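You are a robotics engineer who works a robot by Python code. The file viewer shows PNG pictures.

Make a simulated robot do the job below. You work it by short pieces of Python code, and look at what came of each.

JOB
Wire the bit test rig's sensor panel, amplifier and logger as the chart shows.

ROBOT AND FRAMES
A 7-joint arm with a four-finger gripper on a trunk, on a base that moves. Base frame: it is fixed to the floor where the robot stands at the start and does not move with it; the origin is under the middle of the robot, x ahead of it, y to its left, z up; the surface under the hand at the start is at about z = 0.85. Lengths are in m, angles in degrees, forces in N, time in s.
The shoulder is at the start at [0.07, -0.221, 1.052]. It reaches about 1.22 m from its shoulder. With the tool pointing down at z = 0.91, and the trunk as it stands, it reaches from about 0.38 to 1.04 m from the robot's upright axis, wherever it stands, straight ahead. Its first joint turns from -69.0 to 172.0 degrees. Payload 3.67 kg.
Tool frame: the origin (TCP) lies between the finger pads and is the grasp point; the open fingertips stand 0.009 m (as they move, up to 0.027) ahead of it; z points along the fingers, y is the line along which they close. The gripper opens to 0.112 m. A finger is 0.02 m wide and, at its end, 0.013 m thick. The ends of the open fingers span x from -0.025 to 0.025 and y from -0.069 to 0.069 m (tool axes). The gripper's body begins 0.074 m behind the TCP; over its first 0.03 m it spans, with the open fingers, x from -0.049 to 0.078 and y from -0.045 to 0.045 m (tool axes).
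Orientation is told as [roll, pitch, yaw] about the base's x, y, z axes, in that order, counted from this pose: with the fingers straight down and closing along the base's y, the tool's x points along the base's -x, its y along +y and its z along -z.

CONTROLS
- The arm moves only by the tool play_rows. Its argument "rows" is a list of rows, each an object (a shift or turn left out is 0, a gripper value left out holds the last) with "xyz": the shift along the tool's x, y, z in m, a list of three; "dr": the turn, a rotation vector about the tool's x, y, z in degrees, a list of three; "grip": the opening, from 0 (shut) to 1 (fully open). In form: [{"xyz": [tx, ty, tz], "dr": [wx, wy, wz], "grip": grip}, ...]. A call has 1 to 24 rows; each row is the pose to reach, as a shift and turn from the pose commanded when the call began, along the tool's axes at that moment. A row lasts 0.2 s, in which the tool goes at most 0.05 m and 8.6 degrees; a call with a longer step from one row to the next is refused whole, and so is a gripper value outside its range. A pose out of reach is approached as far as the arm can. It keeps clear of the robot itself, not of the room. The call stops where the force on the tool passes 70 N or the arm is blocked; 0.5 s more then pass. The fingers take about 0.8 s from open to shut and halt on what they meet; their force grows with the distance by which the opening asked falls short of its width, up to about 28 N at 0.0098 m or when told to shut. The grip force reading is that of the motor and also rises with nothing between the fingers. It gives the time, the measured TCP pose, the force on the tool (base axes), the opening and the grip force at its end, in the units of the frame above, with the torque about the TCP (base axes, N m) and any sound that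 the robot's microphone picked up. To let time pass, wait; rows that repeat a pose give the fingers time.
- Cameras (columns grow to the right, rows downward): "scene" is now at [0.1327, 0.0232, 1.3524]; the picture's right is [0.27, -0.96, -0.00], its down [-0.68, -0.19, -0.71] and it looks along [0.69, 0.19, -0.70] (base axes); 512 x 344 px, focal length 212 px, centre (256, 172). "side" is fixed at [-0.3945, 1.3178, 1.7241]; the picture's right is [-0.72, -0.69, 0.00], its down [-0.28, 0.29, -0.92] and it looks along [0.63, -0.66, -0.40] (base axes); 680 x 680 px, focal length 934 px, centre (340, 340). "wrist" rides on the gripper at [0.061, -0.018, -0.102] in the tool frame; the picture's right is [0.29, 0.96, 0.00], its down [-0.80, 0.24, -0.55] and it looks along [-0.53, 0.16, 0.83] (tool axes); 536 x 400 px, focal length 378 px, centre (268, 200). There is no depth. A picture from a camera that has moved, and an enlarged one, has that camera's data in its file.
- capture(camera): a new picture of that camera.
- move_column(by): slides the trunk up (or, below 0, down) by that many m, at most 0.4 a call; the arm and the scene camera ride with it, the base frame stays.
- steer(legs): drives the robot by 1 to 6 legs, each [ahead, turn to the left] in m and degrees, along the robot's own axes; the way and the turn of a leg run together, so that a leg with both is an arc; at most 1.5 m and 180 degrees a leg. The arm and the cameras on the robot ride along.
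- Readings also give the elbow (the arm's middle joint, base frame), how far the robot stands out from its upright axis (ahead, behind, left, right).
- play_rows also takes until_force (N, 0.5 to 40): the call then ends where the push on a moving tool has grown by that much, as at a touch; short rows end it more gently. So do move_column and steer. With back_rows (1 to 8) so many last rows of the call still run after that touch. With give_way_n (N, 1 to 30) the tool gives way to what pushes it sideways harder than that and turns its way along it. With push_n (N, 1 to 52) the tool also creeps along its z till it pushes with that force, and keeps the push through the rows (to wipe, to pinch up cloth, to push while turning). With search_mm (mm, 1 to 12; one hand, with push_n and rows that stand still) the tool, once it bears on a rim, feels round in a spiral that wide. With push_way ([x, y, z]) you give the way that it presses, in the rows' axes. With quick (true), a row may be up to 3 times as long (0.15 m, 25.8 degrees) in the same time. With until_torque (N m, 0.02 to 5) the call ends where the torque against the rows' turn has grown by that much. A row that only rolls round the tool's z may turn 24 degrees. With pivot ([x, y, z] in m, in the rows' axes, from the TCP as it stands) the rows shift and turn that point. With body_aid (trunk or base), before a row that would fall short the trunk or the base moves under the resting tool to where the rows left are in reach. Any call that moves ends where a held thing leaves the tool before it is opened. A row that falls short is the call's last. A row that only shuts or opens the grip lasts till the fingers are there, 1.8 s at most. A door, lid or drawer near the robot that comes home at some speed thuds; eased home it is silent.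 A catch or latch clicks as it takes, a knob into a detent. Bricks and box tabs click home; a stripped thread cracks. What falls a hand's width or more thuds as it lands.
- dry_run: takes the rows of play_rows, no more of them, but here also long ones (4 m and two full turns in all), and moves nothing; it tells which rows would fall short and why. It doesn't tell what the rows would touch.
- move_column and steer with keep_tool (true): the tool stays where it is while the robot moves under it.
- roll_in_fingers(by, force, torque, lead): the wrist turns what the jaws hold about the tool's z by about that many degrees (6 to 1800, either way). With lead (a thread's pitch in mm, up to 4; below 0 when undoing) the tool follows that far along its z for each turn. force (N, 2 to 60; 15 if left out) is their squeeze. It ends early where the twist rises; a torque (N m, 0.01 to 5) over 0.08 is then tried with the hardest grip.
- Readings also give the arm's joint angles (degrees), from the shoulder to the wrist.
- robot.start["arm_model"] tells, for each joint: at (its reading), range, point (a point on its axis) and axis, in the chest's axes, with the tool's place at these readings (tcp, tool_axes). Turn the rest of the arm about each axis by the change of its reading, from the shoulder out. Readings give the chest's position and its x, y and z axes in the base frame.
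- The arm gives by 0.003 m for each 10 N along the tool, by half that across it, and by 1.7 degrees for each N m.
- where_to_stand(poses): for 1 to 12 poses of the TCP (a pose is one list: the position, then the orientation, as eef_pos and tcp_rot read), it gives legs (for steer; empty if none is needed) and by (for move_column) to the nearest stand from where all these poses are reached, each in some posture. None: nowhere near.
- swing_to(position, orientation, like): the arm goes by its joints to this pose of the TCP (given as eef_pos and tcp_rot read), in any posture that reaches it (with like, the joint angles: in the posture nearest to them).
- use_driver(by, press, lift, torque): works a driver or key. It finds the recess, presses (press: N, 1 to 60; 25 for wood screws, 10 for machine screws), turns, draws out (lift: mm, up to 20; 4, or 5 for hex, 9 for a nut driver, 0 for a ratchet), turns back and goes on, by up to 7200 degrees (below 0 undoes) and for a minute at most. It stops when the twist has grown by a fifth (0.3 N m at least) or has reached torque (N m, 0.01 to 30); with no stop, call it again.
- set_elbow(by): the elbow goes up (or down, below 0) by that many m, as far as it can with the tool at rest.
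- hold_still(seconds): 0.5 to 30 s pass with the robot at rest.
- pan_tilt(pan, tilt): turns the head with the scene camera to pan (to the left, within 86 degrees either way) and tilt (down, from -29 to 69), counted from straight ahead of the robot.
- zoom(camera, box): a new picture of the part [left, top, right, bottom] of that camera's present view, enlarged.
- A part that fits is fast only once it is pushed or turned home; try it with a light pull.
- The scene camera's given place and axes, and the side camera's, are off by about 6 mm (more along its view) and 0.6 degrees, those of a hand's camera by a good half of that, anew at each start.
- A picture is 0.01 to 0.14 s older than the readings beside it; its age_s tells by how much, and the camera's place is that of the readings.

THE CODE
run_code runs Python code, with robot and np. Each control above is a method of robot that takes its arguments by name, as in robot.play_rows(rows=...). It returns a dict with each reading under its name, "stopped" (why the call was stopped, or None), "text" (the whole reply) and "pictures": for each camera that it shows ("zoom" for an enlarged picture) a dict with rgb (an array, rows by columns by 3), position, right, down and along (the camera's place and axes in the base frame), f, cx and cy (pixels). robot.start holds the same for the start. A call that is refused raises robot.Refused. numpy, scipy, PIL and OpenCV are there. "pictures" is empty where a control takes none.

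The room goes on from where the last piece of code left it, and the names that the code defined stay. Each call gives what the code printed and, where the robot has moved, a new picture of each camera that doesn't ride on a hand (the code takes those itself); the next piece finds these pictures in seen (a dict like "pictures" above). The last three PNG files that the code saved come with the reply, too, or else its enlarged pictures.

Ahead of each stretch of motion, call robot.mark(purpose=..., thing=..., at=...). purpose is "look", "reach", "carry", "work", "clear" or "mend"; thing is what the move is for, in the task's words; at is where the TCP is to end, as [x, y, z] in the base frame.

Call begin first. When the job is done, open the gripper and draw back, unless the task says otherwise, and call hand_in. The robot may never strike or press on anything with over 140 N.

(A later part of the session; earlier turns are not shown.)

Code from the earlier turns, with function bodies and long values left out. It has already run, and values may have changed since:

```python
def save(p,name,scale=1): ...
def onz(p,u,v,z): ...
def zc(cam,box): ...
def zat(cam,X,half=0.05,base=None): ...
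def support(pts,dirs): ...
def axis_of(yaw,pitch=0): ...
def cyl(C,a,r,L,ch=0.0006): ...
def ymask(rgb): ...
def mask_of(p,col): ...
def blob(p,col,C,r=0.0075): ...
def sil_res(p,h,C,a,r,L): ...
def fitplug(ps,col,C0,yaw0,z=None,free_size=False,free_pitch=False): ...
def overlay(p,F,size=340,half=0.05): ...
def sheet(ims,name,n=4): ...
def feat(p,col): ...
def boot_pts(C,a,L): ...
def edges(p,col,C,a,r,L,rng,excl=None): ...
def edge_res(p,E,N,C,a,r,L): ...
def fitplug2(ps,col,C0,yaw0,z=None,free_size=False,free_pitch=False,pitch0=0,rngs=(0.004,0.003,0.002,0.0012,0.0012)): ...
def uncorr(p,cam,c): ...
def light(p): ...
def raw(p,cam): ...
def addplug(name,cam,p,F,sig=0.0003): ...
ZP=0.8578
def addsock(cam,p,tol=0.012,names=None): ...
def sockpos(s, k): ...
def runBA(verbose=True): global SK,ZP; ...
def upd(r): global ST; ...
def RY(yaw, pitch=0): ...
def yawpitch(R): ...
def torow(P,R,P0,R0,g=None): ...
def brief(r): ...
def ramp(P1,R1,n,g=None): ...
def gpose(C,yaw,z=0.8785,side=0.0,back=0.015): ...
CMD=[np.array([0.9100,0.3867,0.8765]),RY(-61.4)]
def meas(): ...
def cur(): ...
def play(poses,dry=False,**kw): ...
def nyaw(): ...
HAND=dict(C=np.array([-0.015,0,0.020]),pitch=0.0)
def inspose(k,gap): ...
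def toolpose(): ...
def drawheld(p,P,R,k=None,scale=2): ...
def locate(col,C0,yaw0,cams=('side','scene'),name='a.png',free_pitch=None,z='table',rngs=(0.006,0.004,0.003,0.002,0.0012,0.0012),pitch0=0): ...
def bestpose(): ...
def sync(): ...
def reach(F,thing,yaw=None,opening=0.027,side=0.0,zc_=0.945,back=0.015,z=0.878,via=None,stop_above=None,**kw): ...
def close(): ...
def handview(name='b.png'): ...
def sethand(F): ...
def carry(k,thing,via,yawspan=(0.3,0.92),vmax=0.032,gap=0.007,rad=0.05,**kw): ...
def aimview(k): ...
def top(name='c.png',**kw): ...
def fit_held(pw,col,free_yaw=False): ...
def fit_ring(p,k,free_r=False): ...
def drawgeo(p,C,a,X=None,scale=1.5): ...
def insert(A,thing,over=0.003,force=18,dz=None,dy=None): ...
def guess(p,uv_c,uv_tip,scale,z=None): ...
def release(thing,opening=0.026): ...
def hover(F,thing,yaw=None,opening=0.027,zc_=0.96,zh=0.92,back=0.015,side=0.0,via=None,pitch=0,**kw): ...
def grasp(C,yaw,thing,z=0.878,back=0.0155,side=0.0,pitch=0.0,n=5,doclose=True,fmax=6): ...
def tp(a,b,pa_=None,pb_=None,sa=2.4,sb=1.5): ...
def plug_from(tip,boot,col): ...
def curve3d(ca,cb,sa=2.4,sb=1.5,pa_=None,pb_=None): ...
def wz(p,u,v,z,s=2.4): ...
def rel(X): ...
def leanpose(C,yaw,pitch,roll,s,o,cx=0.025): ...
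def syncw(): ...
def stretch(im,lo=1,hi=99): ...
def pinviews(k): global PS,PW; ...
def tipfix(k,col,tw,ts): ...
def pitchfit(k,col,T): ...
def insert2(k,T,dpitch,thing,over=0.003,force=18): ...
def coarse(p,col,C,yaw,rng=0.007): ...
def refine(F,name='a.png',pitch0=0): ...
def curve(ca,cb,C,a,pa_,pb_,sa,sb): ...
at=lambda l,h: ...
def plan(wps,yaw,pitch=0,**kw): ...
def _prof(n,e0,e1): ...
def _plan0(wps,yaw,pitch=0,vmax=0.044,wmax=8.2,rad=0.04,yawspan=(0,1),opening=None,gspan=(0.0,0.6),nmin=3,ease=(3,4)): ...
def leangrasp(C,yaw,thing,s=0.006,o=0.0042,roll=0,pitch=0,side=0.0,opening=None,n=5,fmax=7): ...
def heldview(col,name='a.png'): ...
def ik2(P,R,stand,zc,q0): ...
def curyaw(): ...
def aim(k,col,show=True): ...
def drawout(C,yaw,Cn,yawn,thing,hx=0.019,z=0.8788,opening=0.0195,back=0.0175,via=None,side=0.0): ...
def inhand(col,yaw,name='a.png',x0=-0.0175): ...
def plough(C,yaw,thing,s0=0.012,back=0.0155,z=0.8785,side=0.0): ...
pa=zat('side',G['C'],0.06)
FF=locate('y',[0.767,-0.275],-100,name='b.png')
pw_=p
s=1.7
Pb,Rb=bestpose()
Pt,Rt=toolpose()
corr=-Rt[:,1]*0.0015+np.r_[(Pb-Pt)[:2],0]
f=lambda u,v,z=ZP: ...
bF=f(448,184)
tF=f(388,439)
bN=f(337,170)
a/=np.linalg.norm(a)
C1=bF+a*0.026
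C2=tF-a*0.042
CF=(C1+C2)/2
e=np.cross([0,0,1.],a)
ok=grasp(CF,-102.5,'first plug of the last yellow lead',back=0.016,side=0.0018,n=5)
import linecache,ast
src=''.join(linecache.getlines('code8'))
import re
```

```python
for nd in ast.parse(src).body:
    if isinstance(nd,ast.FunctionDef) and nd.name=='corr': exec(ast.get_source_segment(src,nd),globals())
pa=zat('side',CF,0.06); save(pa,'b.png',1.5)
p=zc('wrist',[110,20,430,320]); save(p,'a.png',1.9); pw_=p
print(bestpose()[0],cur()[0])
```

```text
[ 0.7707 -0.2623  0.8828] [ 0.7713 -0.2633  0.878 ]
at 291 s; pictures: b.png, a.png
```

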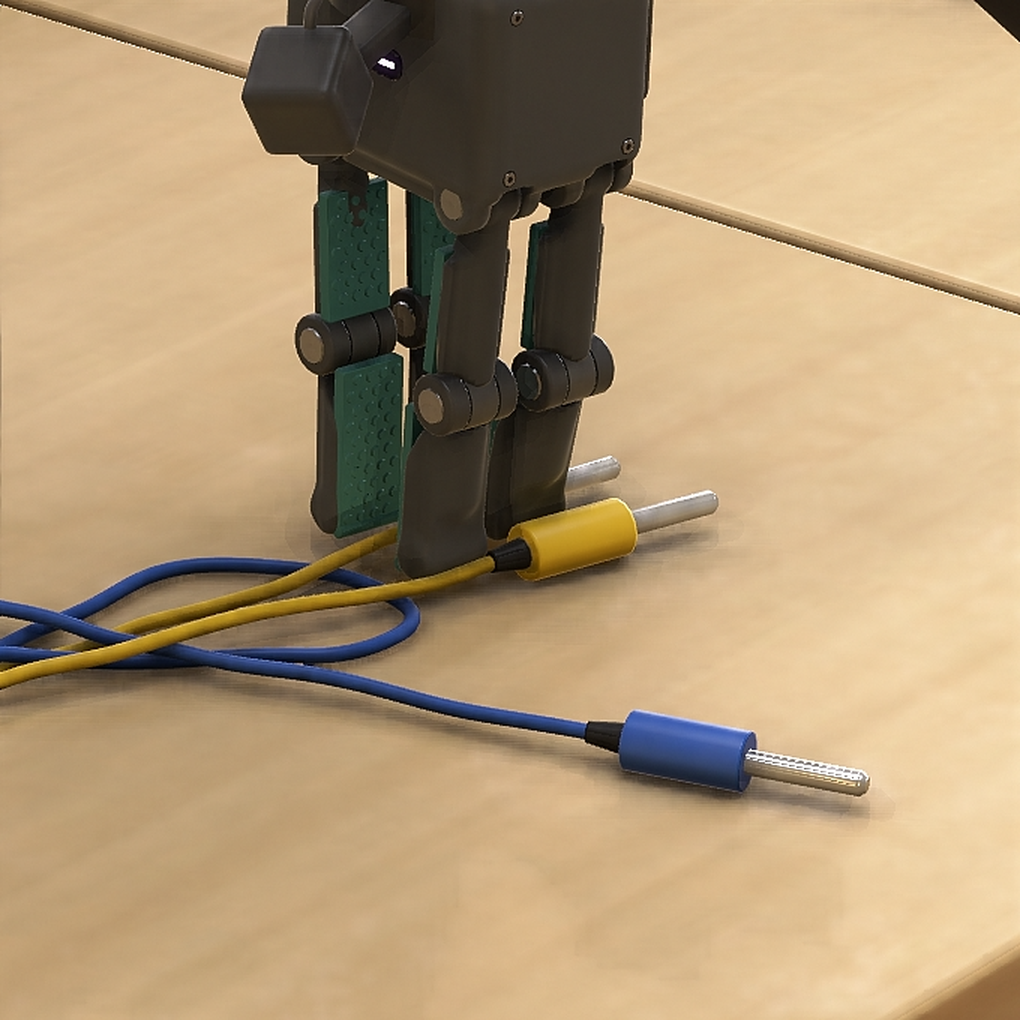

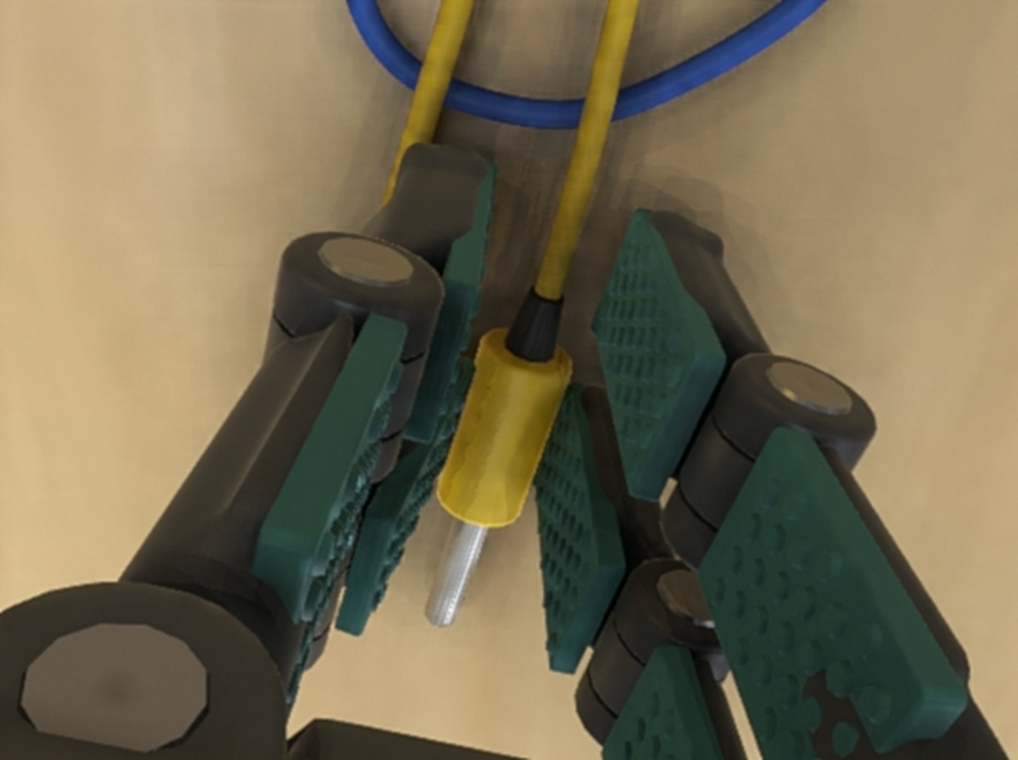

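```python
P,R=bestpose()
G=refine(dict(C=np.r_[(P+R@np.array([-0.017,0.001,0]))[:2],ZP],yaw=-101,col='y'))
FN=locate('y',[0.738,-0.2734],-110,name='b.png',cams=('side',))
a=axis_of(-102.5); e=np.cross([0,0,1.],a); d=FN['C']-FF['C']; print(d@a,d@e)
```

```text
refined [ 0.7694 -0.2799  0.8569] yaw -105.7 rms 0.18 [57] shift [ 0.0014 -0.0008  0.    ] in tool [-0.0173  0.0025  0.026 ]
y [ 0.7429 -0.2749  0.8569] yaw -109.1 pitch 0.0 rms 0.12 [74]
0.004692201052070159 -0.02508349002524707
at 291 s; pictures: a.png, b.png
```

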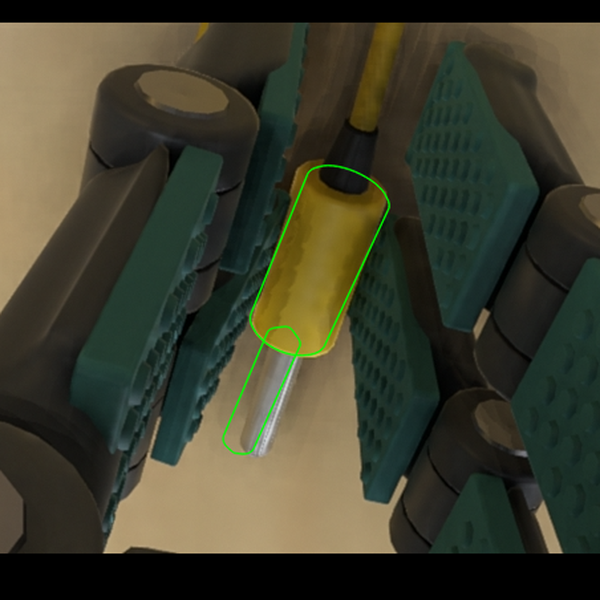

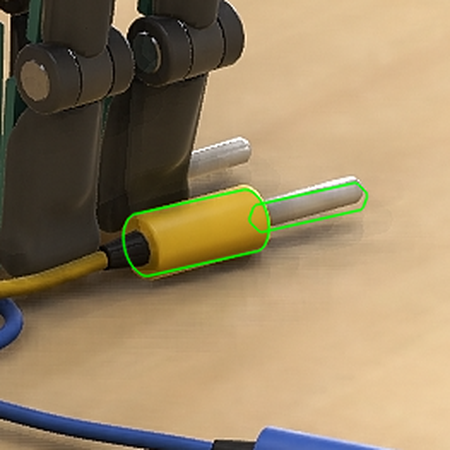

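```python
P,R=cur(); e=R[:,1]; Z=np.array([0,0,1.])
robot.mark(purpose='mend',thing='first plug of the last yellow lead',at=list(P+e*0.008))
pp=[(P+e*l+Z*h,R,None) for l,h in ((0.002,0.005),(0.007,0.0048),(0.0095,0.003),(0.0082,0.0003),(0.008,0))]
r=play(pp)
P,R=bestpose(); print(P)
G=refine(dict(C=np.r_[(P+R@np.array([-0.017,-0.001,0]))[:2],ZP],yaw=-101,col='y'))
pa=zat('side',CF,0.06); save(pa,'b.png',1.2)
```

```text
t 292.1 pos [0.7796, -0.2636, 0.878] rot [-0.1, -0.2, -102.5] F [-0.4, 0.0, -0.5] T [0.0, 0.01, 0.0] open 0.0211 gf 0.1 stop None
    joint angles: [128.1, 13.8, -68.7, 105.8, 55.7, -55.1, 36.3] | joints allow a turn about the tool's z of: [140.0, -270.0]
[ 0.7787 -0.2645  0.8784]
refined [ 0.774  -0.2804  0.8569] yaw -99.7 rms 0.19 [67] shift [-0.      0.0005 -0.    ] in tool [-0.0165 -0.0011  0.0216]
at 292 s; pictures: scene, side, a.png, b.png
```

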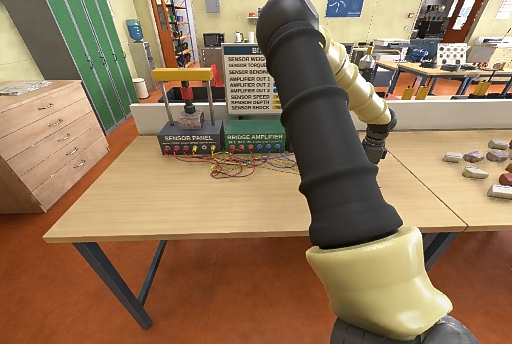

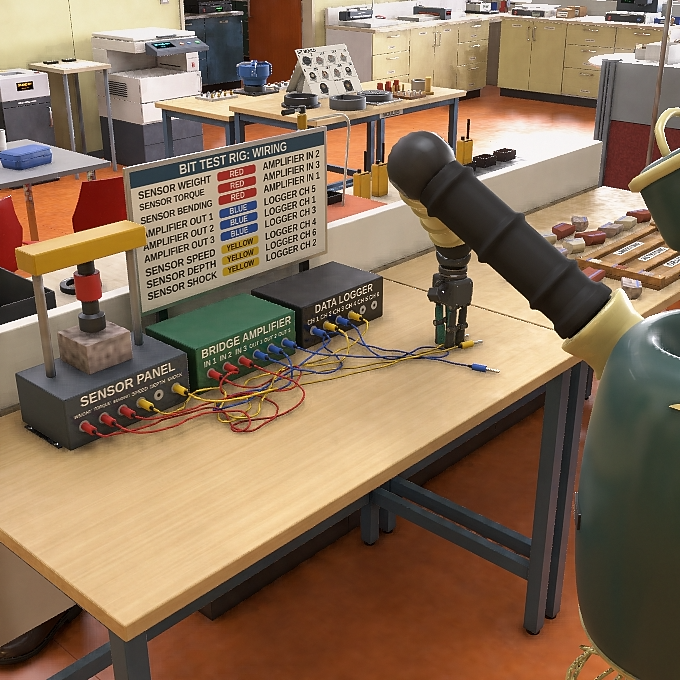

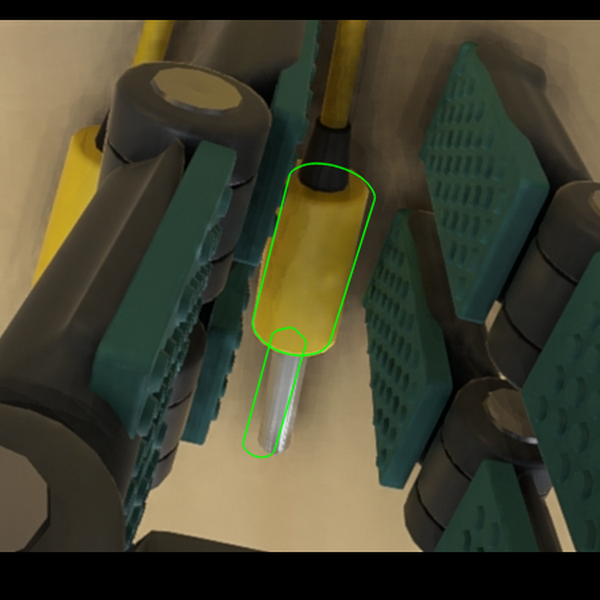

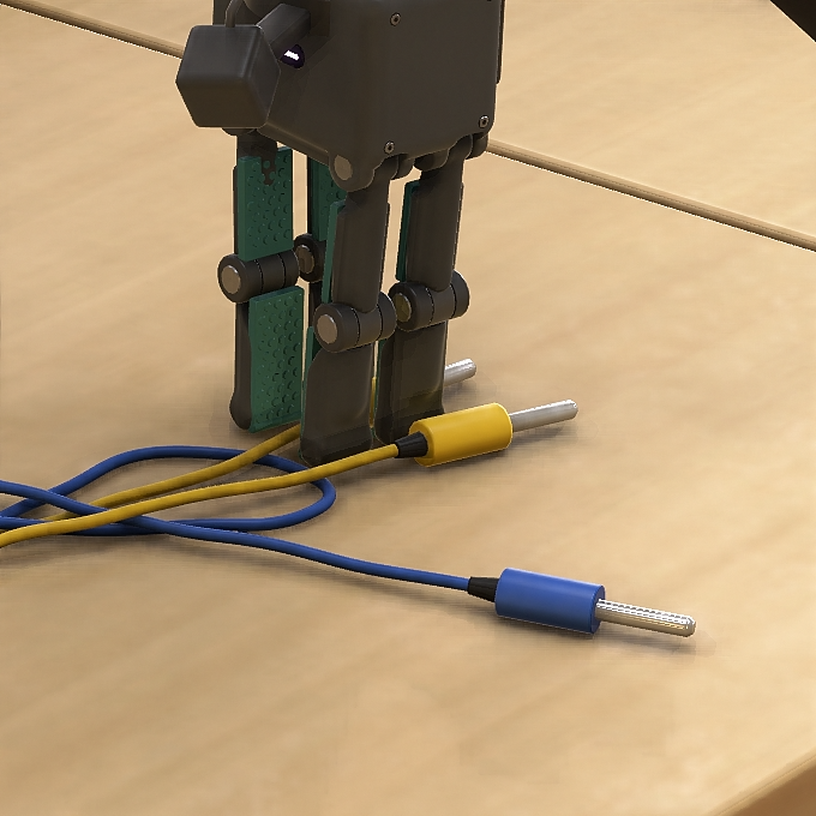

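```python
robot.mark(purpose='reach',thing='first plug of the last yellow lead',at=list(P))
r=close(); P,R=bestpose(); CMD[:]=P,R
HAND['C']=np.array([-0.016,0,0.0212]); HAND['pitch']=0.0
x=heldview('y')
if 0.0132<r['opening']<0.0153:
    r=carry('L6','yellow plug to CH 6',[[0.785,-0.26,0.915],[0.85,-0.26,0.935],[0.91,-0.251,0.925]],yawspan=(0.08,0.85),vmax=0.028)
    A=aim('L6','y'); top()
```

```text
t 292.7 pos [0.7796, -0.2634, 0.8776] rot [-0.1, -0.2, -102.5] F [-0.1, -0.5, -0.2] T [0.03, 0.0, 0.0] open 0.0152 gf 28.1 stop None
    mean force: [-0.14, -0.51, 0.32] | joint angles: [128.1, 13.8, -68.7, 105.8, 55.7, -55.1, 36.3] | joints allow a turn about the tool's z of: [140.0, -270.0]
held [-0.0164  0.0017  0.    ] 42 7.031044707414528e-05
t 297.0 pos [0.9337, -0.2516, 0.9093] rot [0.3, -0.4, 0.8] F [-0.2, 0.1, -0.7] T [0.02, 0.0, -0.01] open 0.0142 gf 28.3 stop None
    joint angles: [137.4, 26.3, -53.0, 82.0, 25.2, -55.0, -35.8] | joints allow a turn about the tool's z of: [230.0, -180.0]
held [-0.0164  0.0017] 41 0.13 ring [ 0.0006 -0.0028] 41 | dy -0.0012 (model 0.0007) dz 0.0005 gap 0.0054 (wrist 0.0043 model 0.0070) yaw/pitch [0.9 0.4]
at 297 s; pictures: scene, side, a.png, c.png
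```

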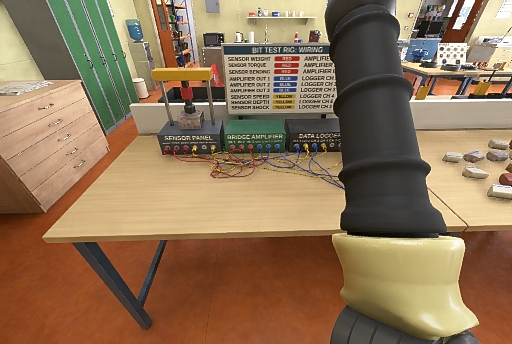

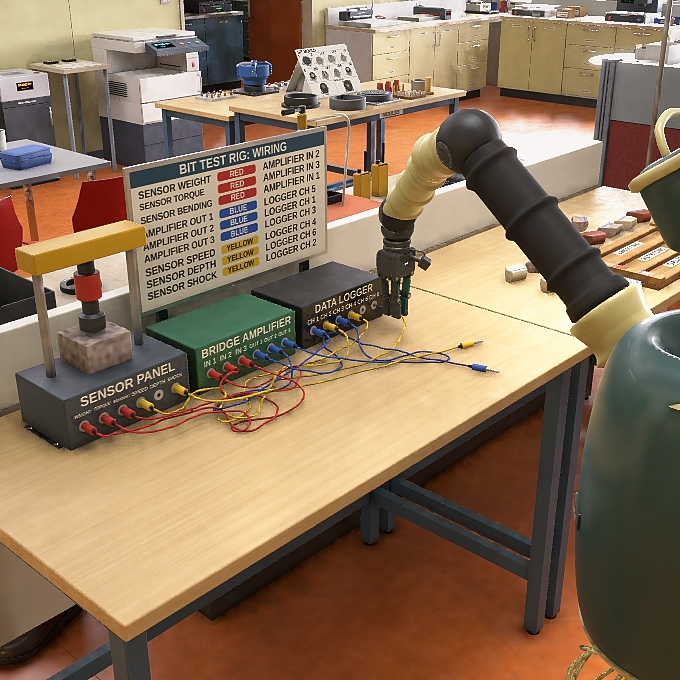

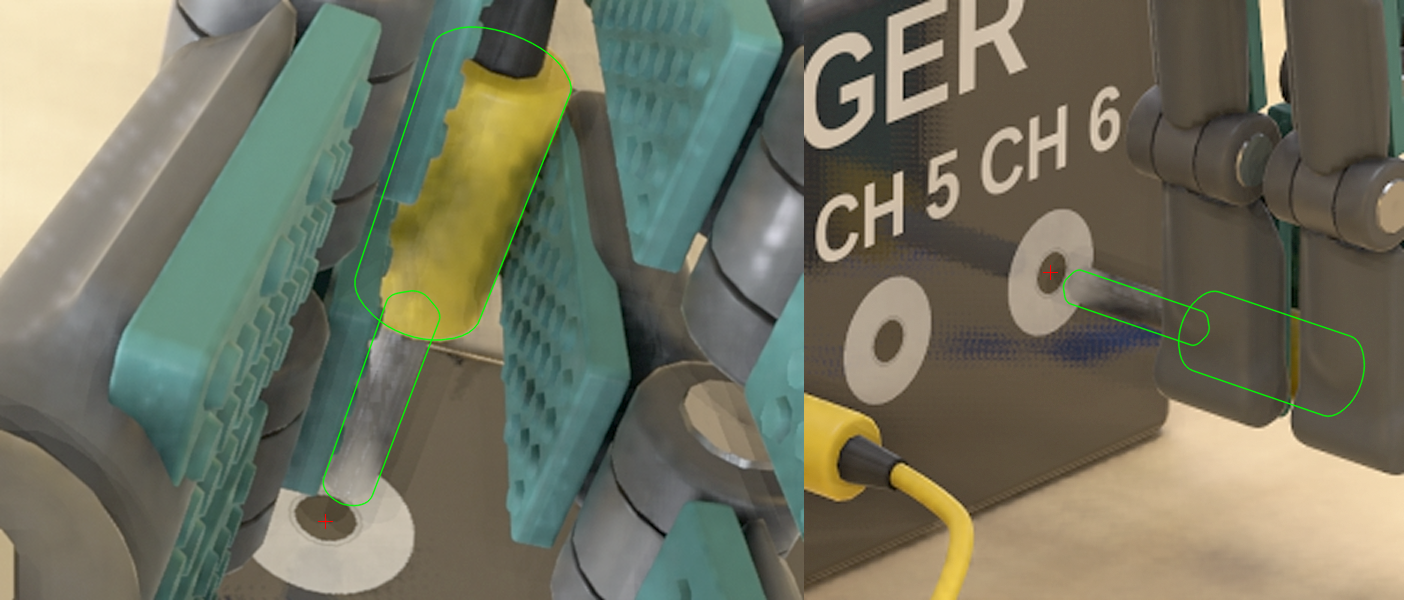

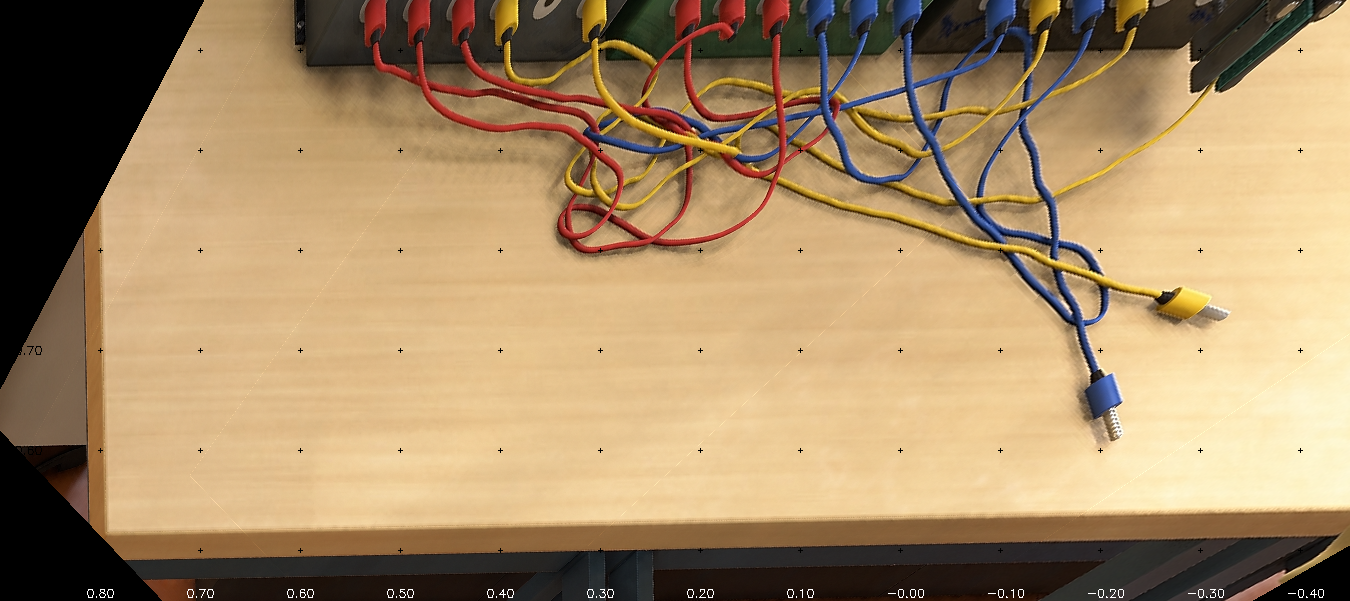

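```python
r=insert(A,'yellow plug into CH 6',dz=0.0001,over=0.0045,force=22)
A=aim('L6','y',show=False)
FN=locate('y',[0.7425,-0.2735],-109,name='a.png',cams=('side',))
qa=zat('side',[0.87,0.12,0.86],0.16); save(qa,'b.png',1.9)
```

```text
t 299.2 pos [0.9697, -0.252, 0.9096] rot [0.3, 0.0, 0.9] F [-14.5, 0.4, -0.4] T [0.04, 0.22, 0.09] open 0.0142 gf 28.0 stop None
    joint angles: [134.0, 28.4, -51.5, 74.5, 24.8, -59.1, -33.5] | joints allow a turn about the tool's z of: [220.0, -180.0] | heard: snap
went 0.0361 of 0.0354
held [-0.0164  0.0016] 38 0.07 ring [-0.0007 -0.0039] 24 | dy -0.0006 (model 0.0025) dz 0.0011 gap -0.0304 (wrist -0.0313 model -0.0289) yaw/pitch [ 0.9 -0.1]
y [ 0.7407 -0.2733  0.8569] yaw -109.0 pitch 0.0 rms 0.08 [79]
at 299 s; pictures: scene, side, a.png, b.png
```

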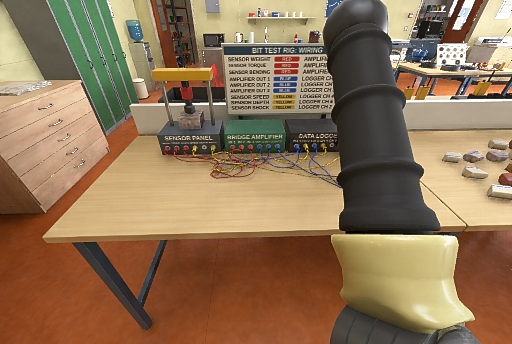

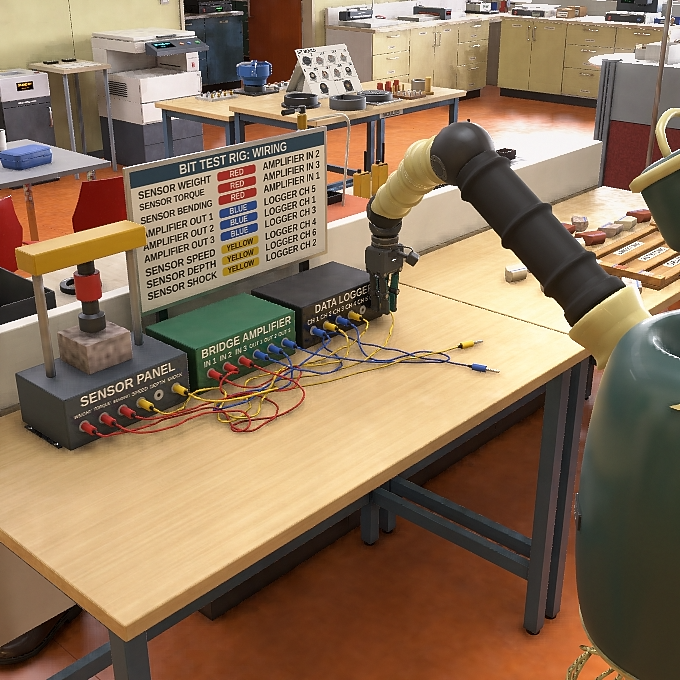

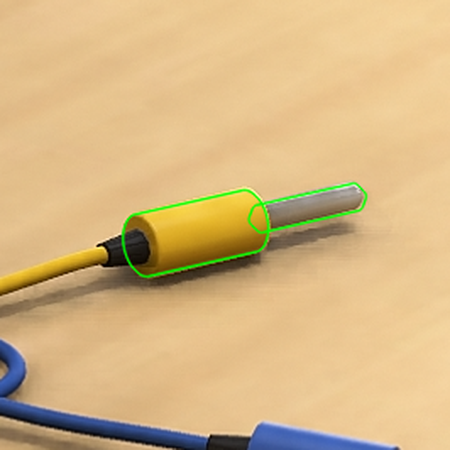

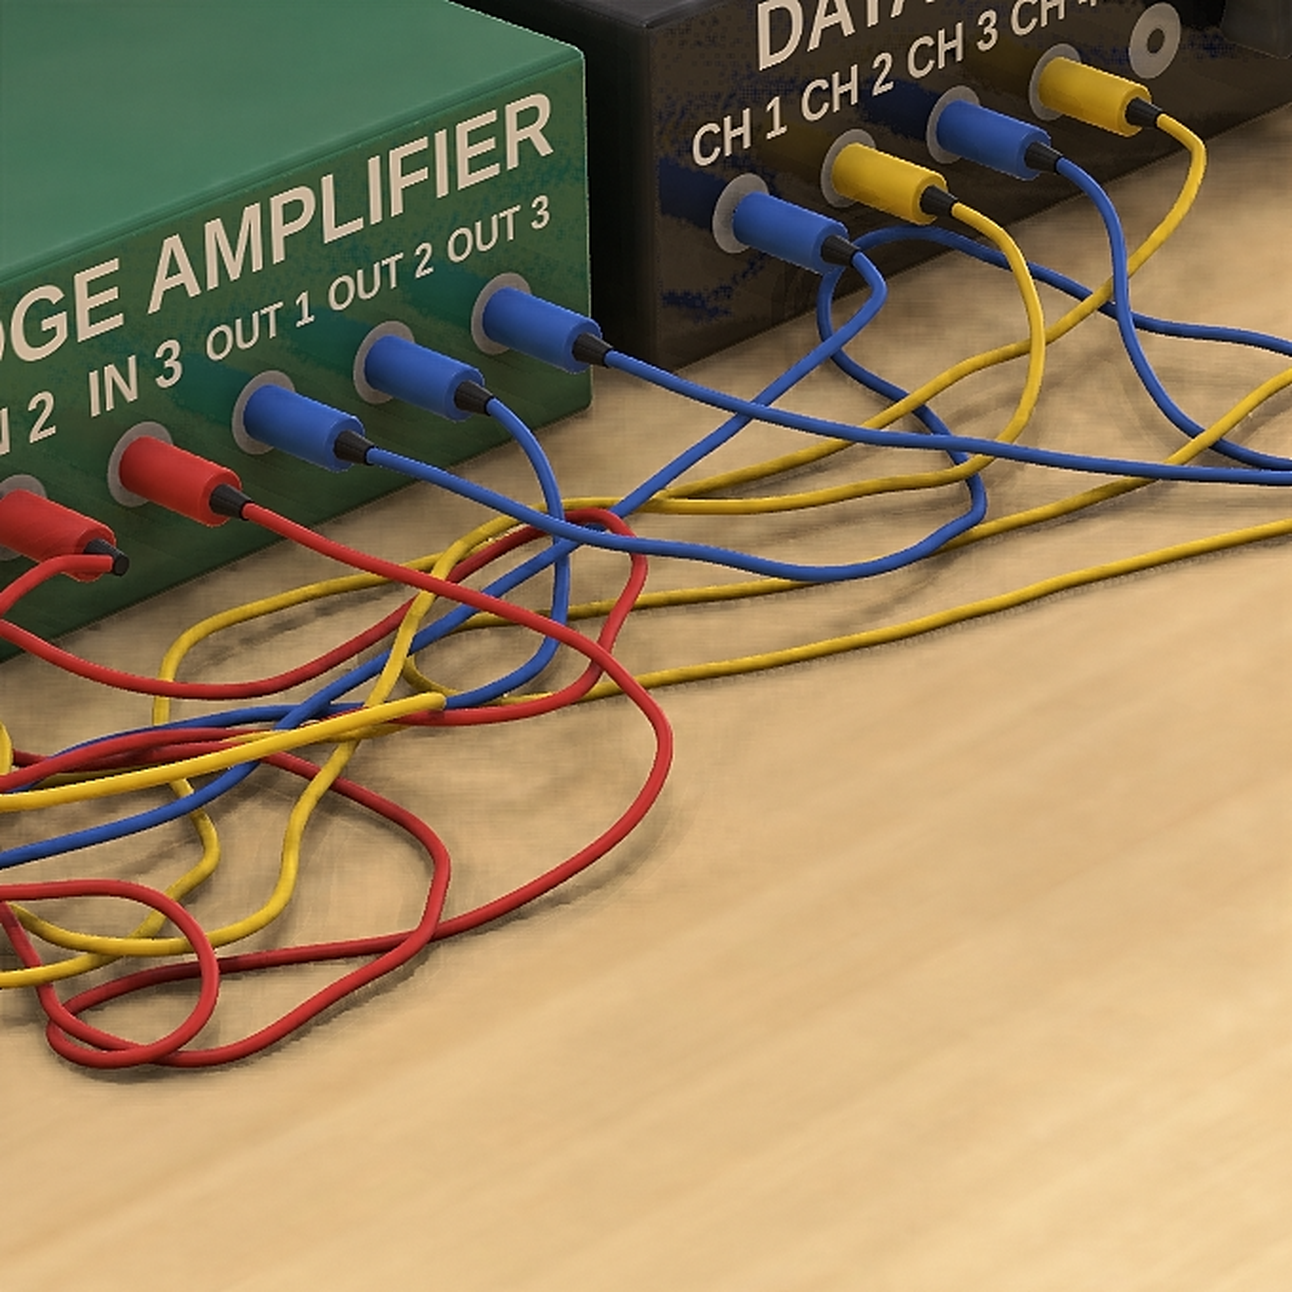

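```python
r=release('yellow plug in CH 6',0.026)
r=hover(FN,'second plug of the last yellow lead',yaw=-109,opening=0.026,back=0.016,zh=0.915,zc_=0.955)
G=refine(FN)
```

```text
t 300.0 pos [0.971, -0.2507, 0.9096] rot [0.3, 0.0, 0.9] F [-0.3, -0.2, 0.0] T [0.01, 0.04, 0.01] open 0.0261 gf 0.0 stop None
    joint angles: [134.1, 28.3, -51.5, 74.7, 24.8, -59.0, -33.5] | joints allow a turn about the tool's z of: [220.0, -180.0]
t 304.1 pos [0.7467, -0.258, 0.9161] rot [-0.1, -0.4, -109.2] F [-0.6, 0.6, -0.4] T [0.01, 0.02, -0.01] open 0.0261 gf 0.0 stop None
    joint angles: [129.2, 9.8, -72.9, 109.9, 55.8, -58.2, 40.5] | joints allow a turn about the tool's z of: [140.0, -270.0]
refined [ 0.7372 -0.2773  0.8569] yaw -111.2 rms 0.13 [48] shift [-0.0035 -0.004   0.    ] in tool [-0.0199 -0.0021  0.0596]
at 304 s; pictures: scene, side, a.png
```

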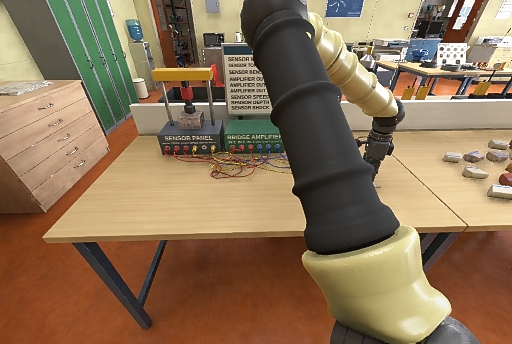

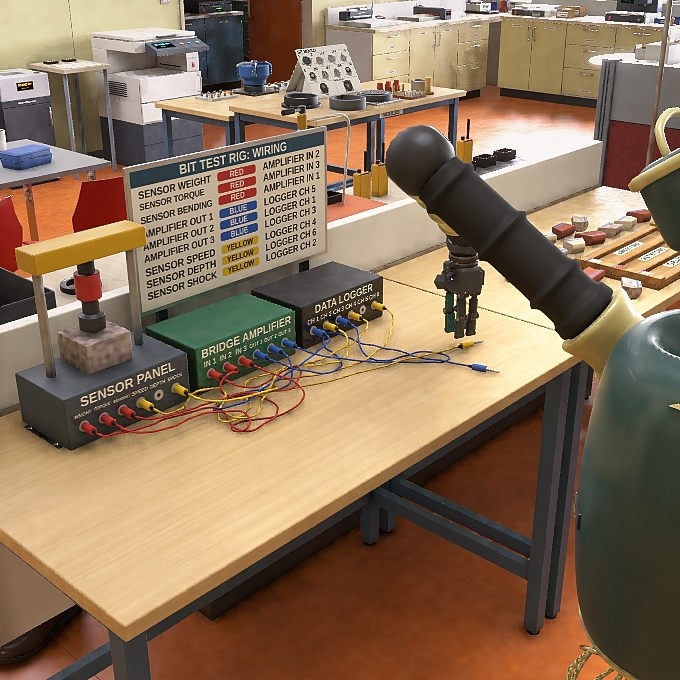

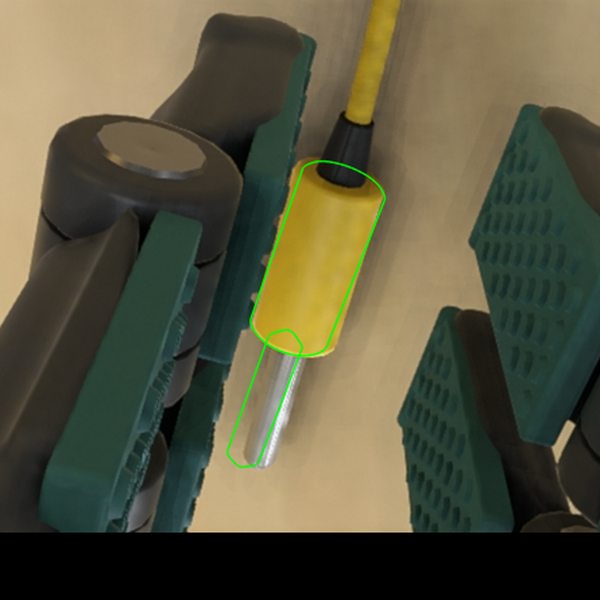

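```python
ok=grasp(G['C']+RY(-108)[:,1]*0.0004,-108,'second plug of the last yellow lead',back=0.016,n=4)
print(ok); x=heldview('y')
if ok:
    HAND['C'][2]=float(np.clip(HAND['C'][2],0.020,0.0215))
    r=carry('S5','yellow plug to DEPTH',[[0.738,-0.245,0.955],[0.72,0.0,1.01],[0.78,0.27,1.005],[0.86,0.38,0.98],[0.903,0.39,0.955]],yawspan=(0.05,0.5),vmax=0.038)
    A=aim('S5','y'); top()
```

```text
t 305.4 pos [0.7454, -0.2609, 0.8773] rot [0.0, 0.2, -108.2] F [1.7, 0.9, 2.4] T [-0.01, 0.0, 0.01] open 0.0261 gf 0.1 stop None
    joint angles: [128.4, 12.2, -70.2, 110.7, 58.4, -54.7, 37.3] | joints allow a turn about the tool's z of: [140.0, -270.0]
plug in tool [-0.0172 -0.0011  0.0206]
t 305.9 pos [0.7449, -0.2614, 0.8769] rot [0.0, 0.3, -108.0] F [0.2, 0.7, 1.3] T [0.0, 0.01, 0.0] open 0.0142 gf 28.0 stop None
    mean force: [0.6, 0.04, 2.1] | joint angles: [128.4, 12.3, -70.2, 110.7, 58.3, -54.7, 37.1] | joints allow a turn about the tool's z of: [140.0, -270.0]
hand {'C': array([-0.0166,  0.    ,  0.0208]), 'pitch': 0.0}
True
held [-0.0159  0.0017  0.    ] 42 9.730050402565987e-05
t 309.6 pos [0.7304, 0.0469, 1.008] rot [-0.2, 0.2, -9.2] F [0.0, -0.5, 0.0] T [0.02, -0.01, 0.0] open 0.0142 gf 28.1 stop None
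    joint angles: [149.2, -10.9, -46.4, 116.7, 36.5, -53.9, -18.9] | joints allow a turn about the tool's z of: [20.0, -200.0]
t 313.0 pos [0.9196, 0.3919, 0.9085] rot [-0.2, 0.0, 1.1] F [-0.9, 1.0, 0.6] T [0.05, -0.02, 0.03] open 0.0142 gf 27.7 stop None
    joint angles: [126.4, -7.9, -24.6, 72.8, 27.9, -60.3, 10.0] | joints allow a turn about the tool's z of: [180.0, -230.0]
held [-0.0187  0.0014] 40 0.14 ring [-0.0006 -0.0009] 41 | dy -0.0025 (model -0.0010) dz 0.0009 gap 0.0046 (wrist 0.0039 model 0.0055) yaw/pitch [1.1 0.1]
at 313 s; pictures: scene, side, a.png, c.png
```

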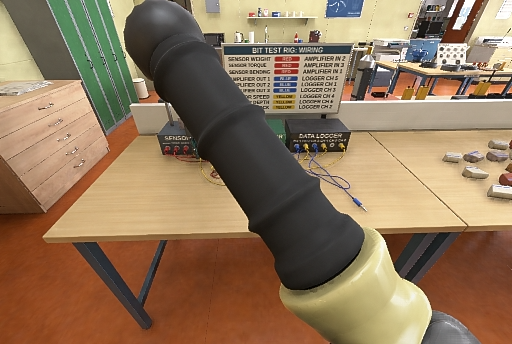

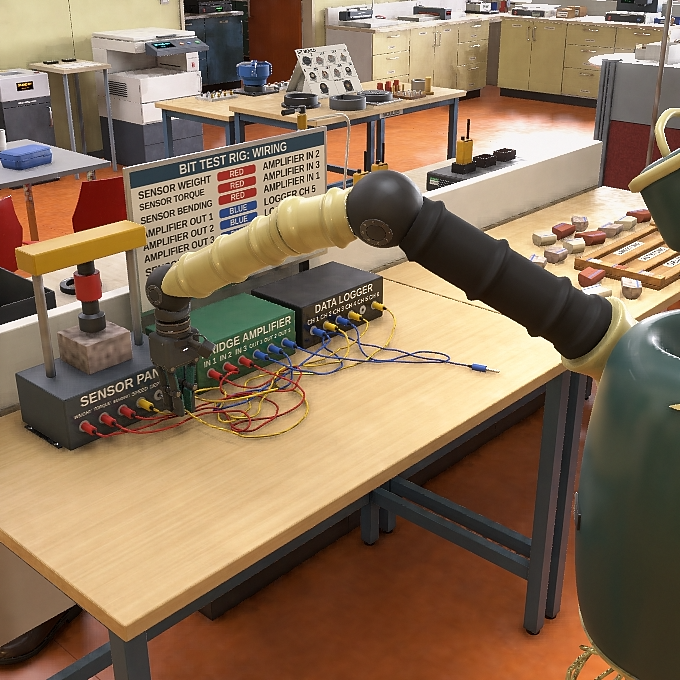

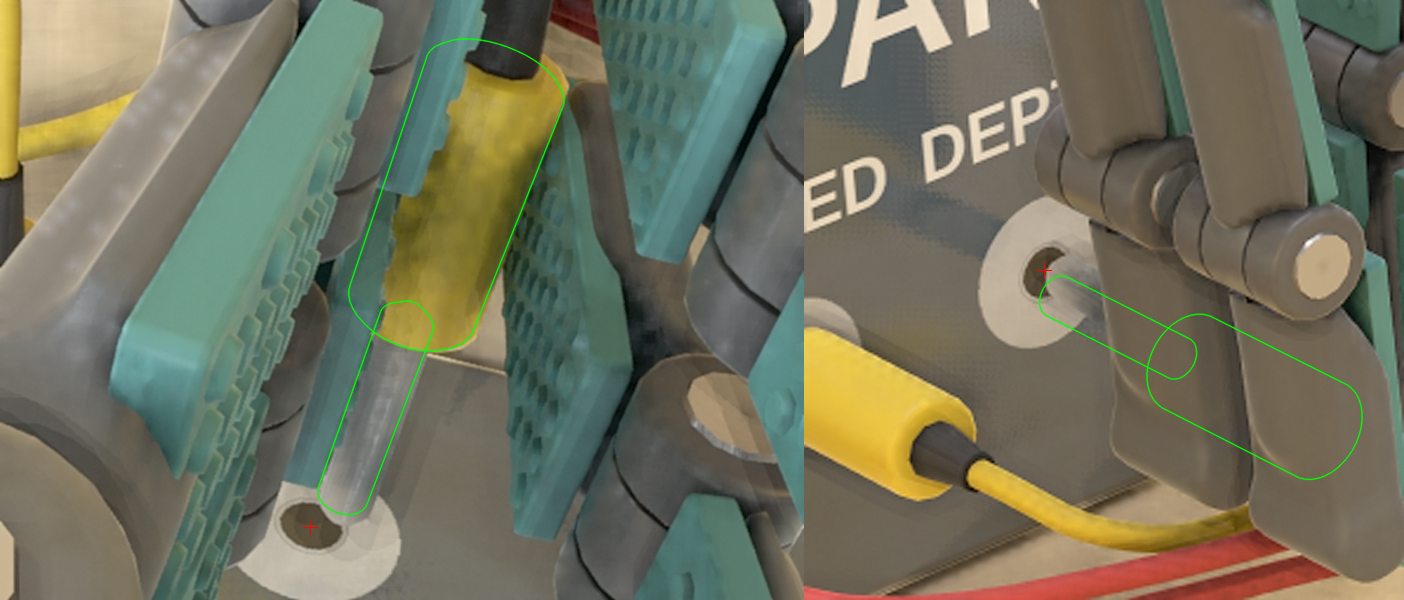

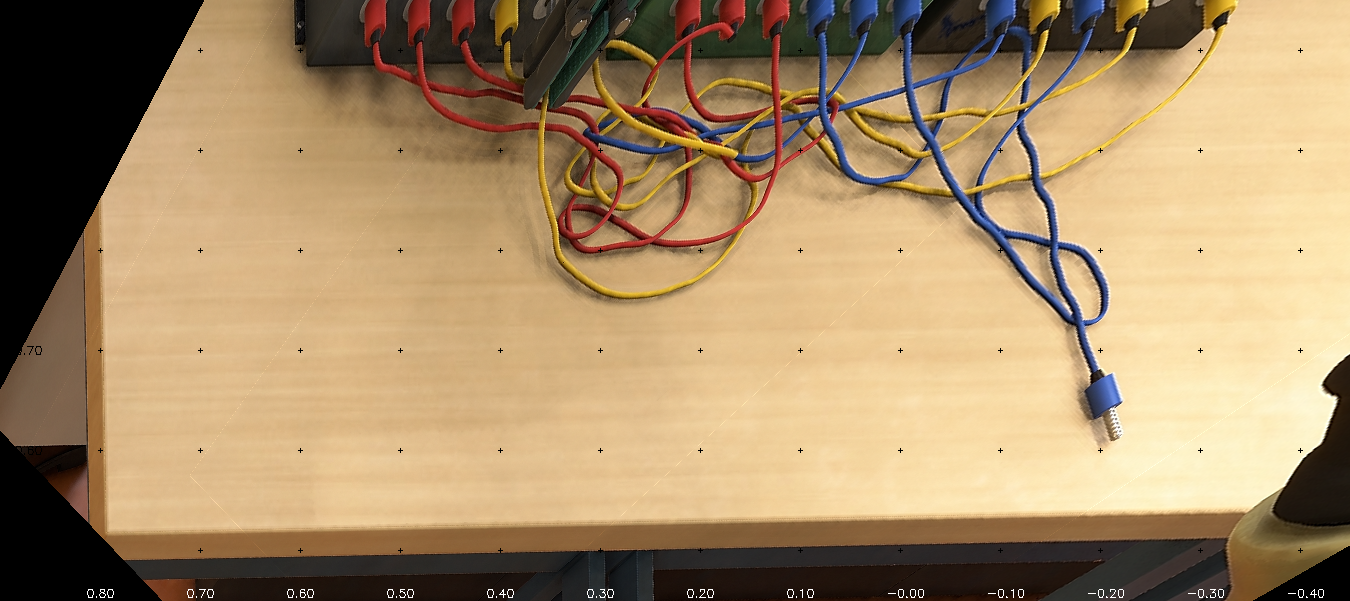

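```python
pinviews('S5')
```

```text
at 313 s; pictures: a.png, b.png
```

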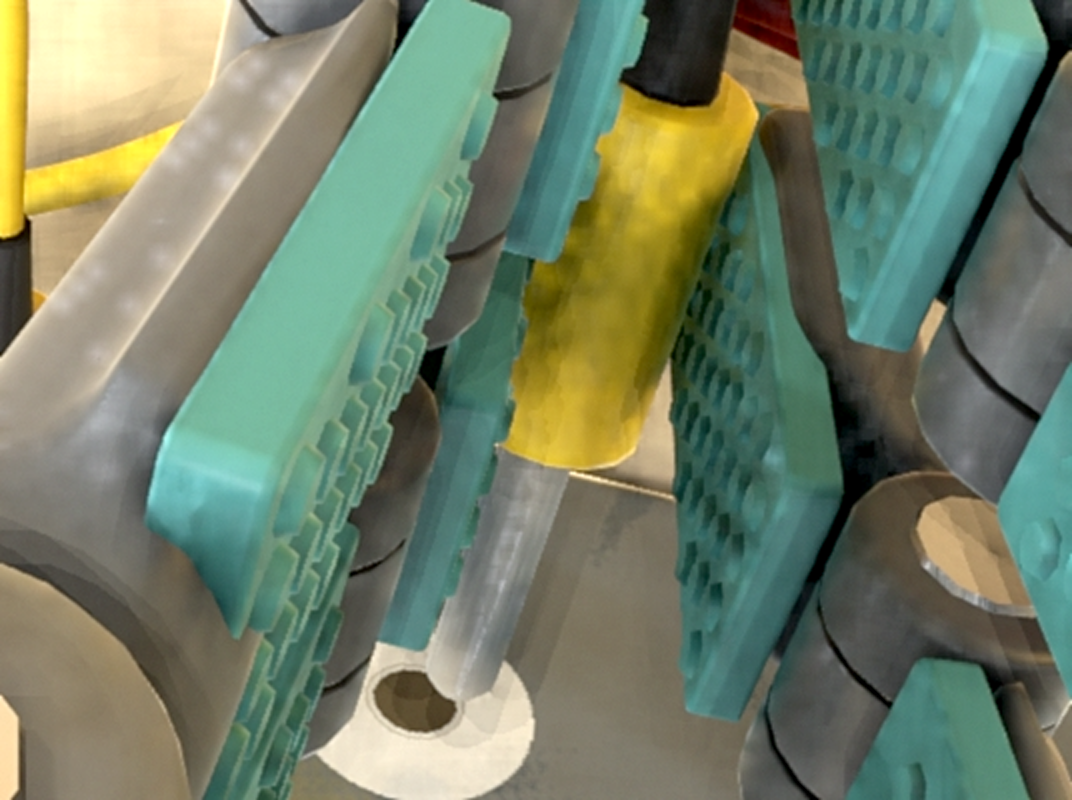

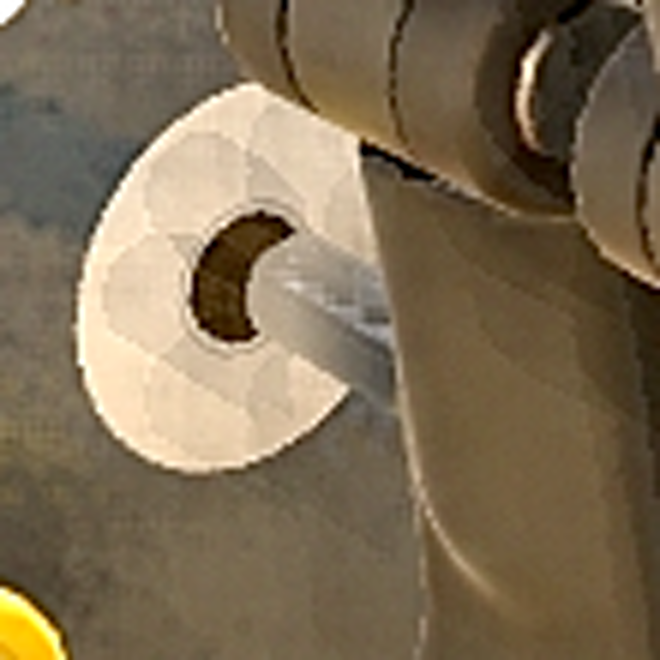

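```python
H0=dict(HAND)
T=tipfix('S5','y',(462,666),(306,292))
x=pitchfit('S5','y',T)
P,R=bestpose(); print(R.T@(T-axis_of(*x)*0.042-P))
handview('b.png')
```

```text
tip rel socket [-0.0089  0.0025  0.003 ] miss 0.0001 centre-tip 0.0419 pitch in hand 3.5 held x -0.018385299358695
yaw,pitch [0.6391 3.2926]
[-0.0181  0.0018  0.0192]
at 313 s; pictures: a.png, b.png
```

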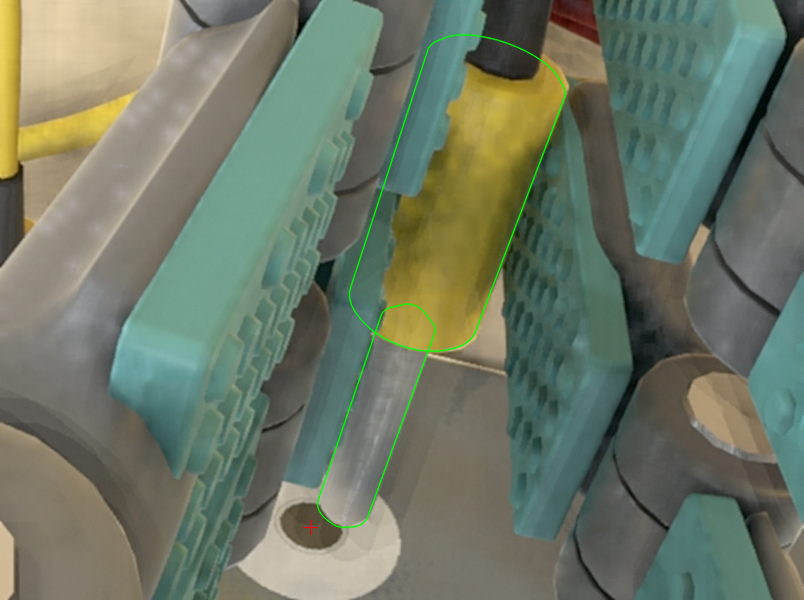

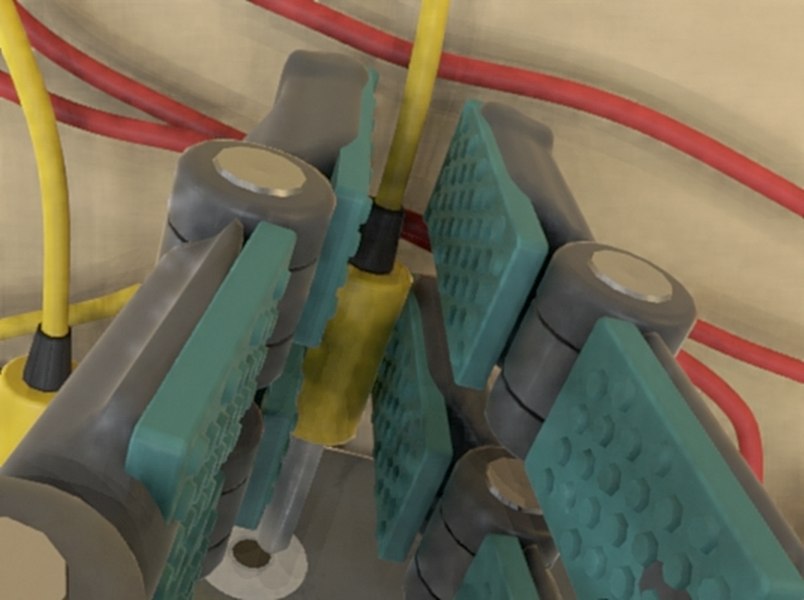

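```python
HAND['C']=np.array([-0.0181,0,0.0196]); HAND['pitch']=3.3
r=insert2('S5',T,-2.6,'yellow plug into DEPTH',over=0.0045,force=22)
A=aim('S5','y')
FR=locate('b',[0.648,-0.195],-165,name='b.png')
```

```text
t 315.3 pos [0.957, 0.3906, 0.9103] rot [-0.1, 3.3, 1.1] F [-16.8, -1.8, 2.3] T [-0.05, 0.25, -0.06] open 0.0142 gf 28.0 stop None
    joint angles: [121.6, -3.9, -25.1, 62.1, 26.4, -68.3, 11.5] | joints allow a turn about the tool's z of: [170.0, -220.0] | heard: snap
went 0.0363 of 0.0359
held [-0.0174  0.0014] 40 0.11 ring [ 0.0024 -0.0007] 11 | dy 0.0013 (model 0.0005) dz -0.0009 gap -0.0295 (wrist -0.0297 model -0.0292) yaw/pitch [ 1.1 -3.4]
b [ 0.6484 -0.1946  0.8569] yaw -163.5 pitch -0.5 rms 0.22 [81, 75]
at 315 s; pictures: scene, side, a.png, b.png
```

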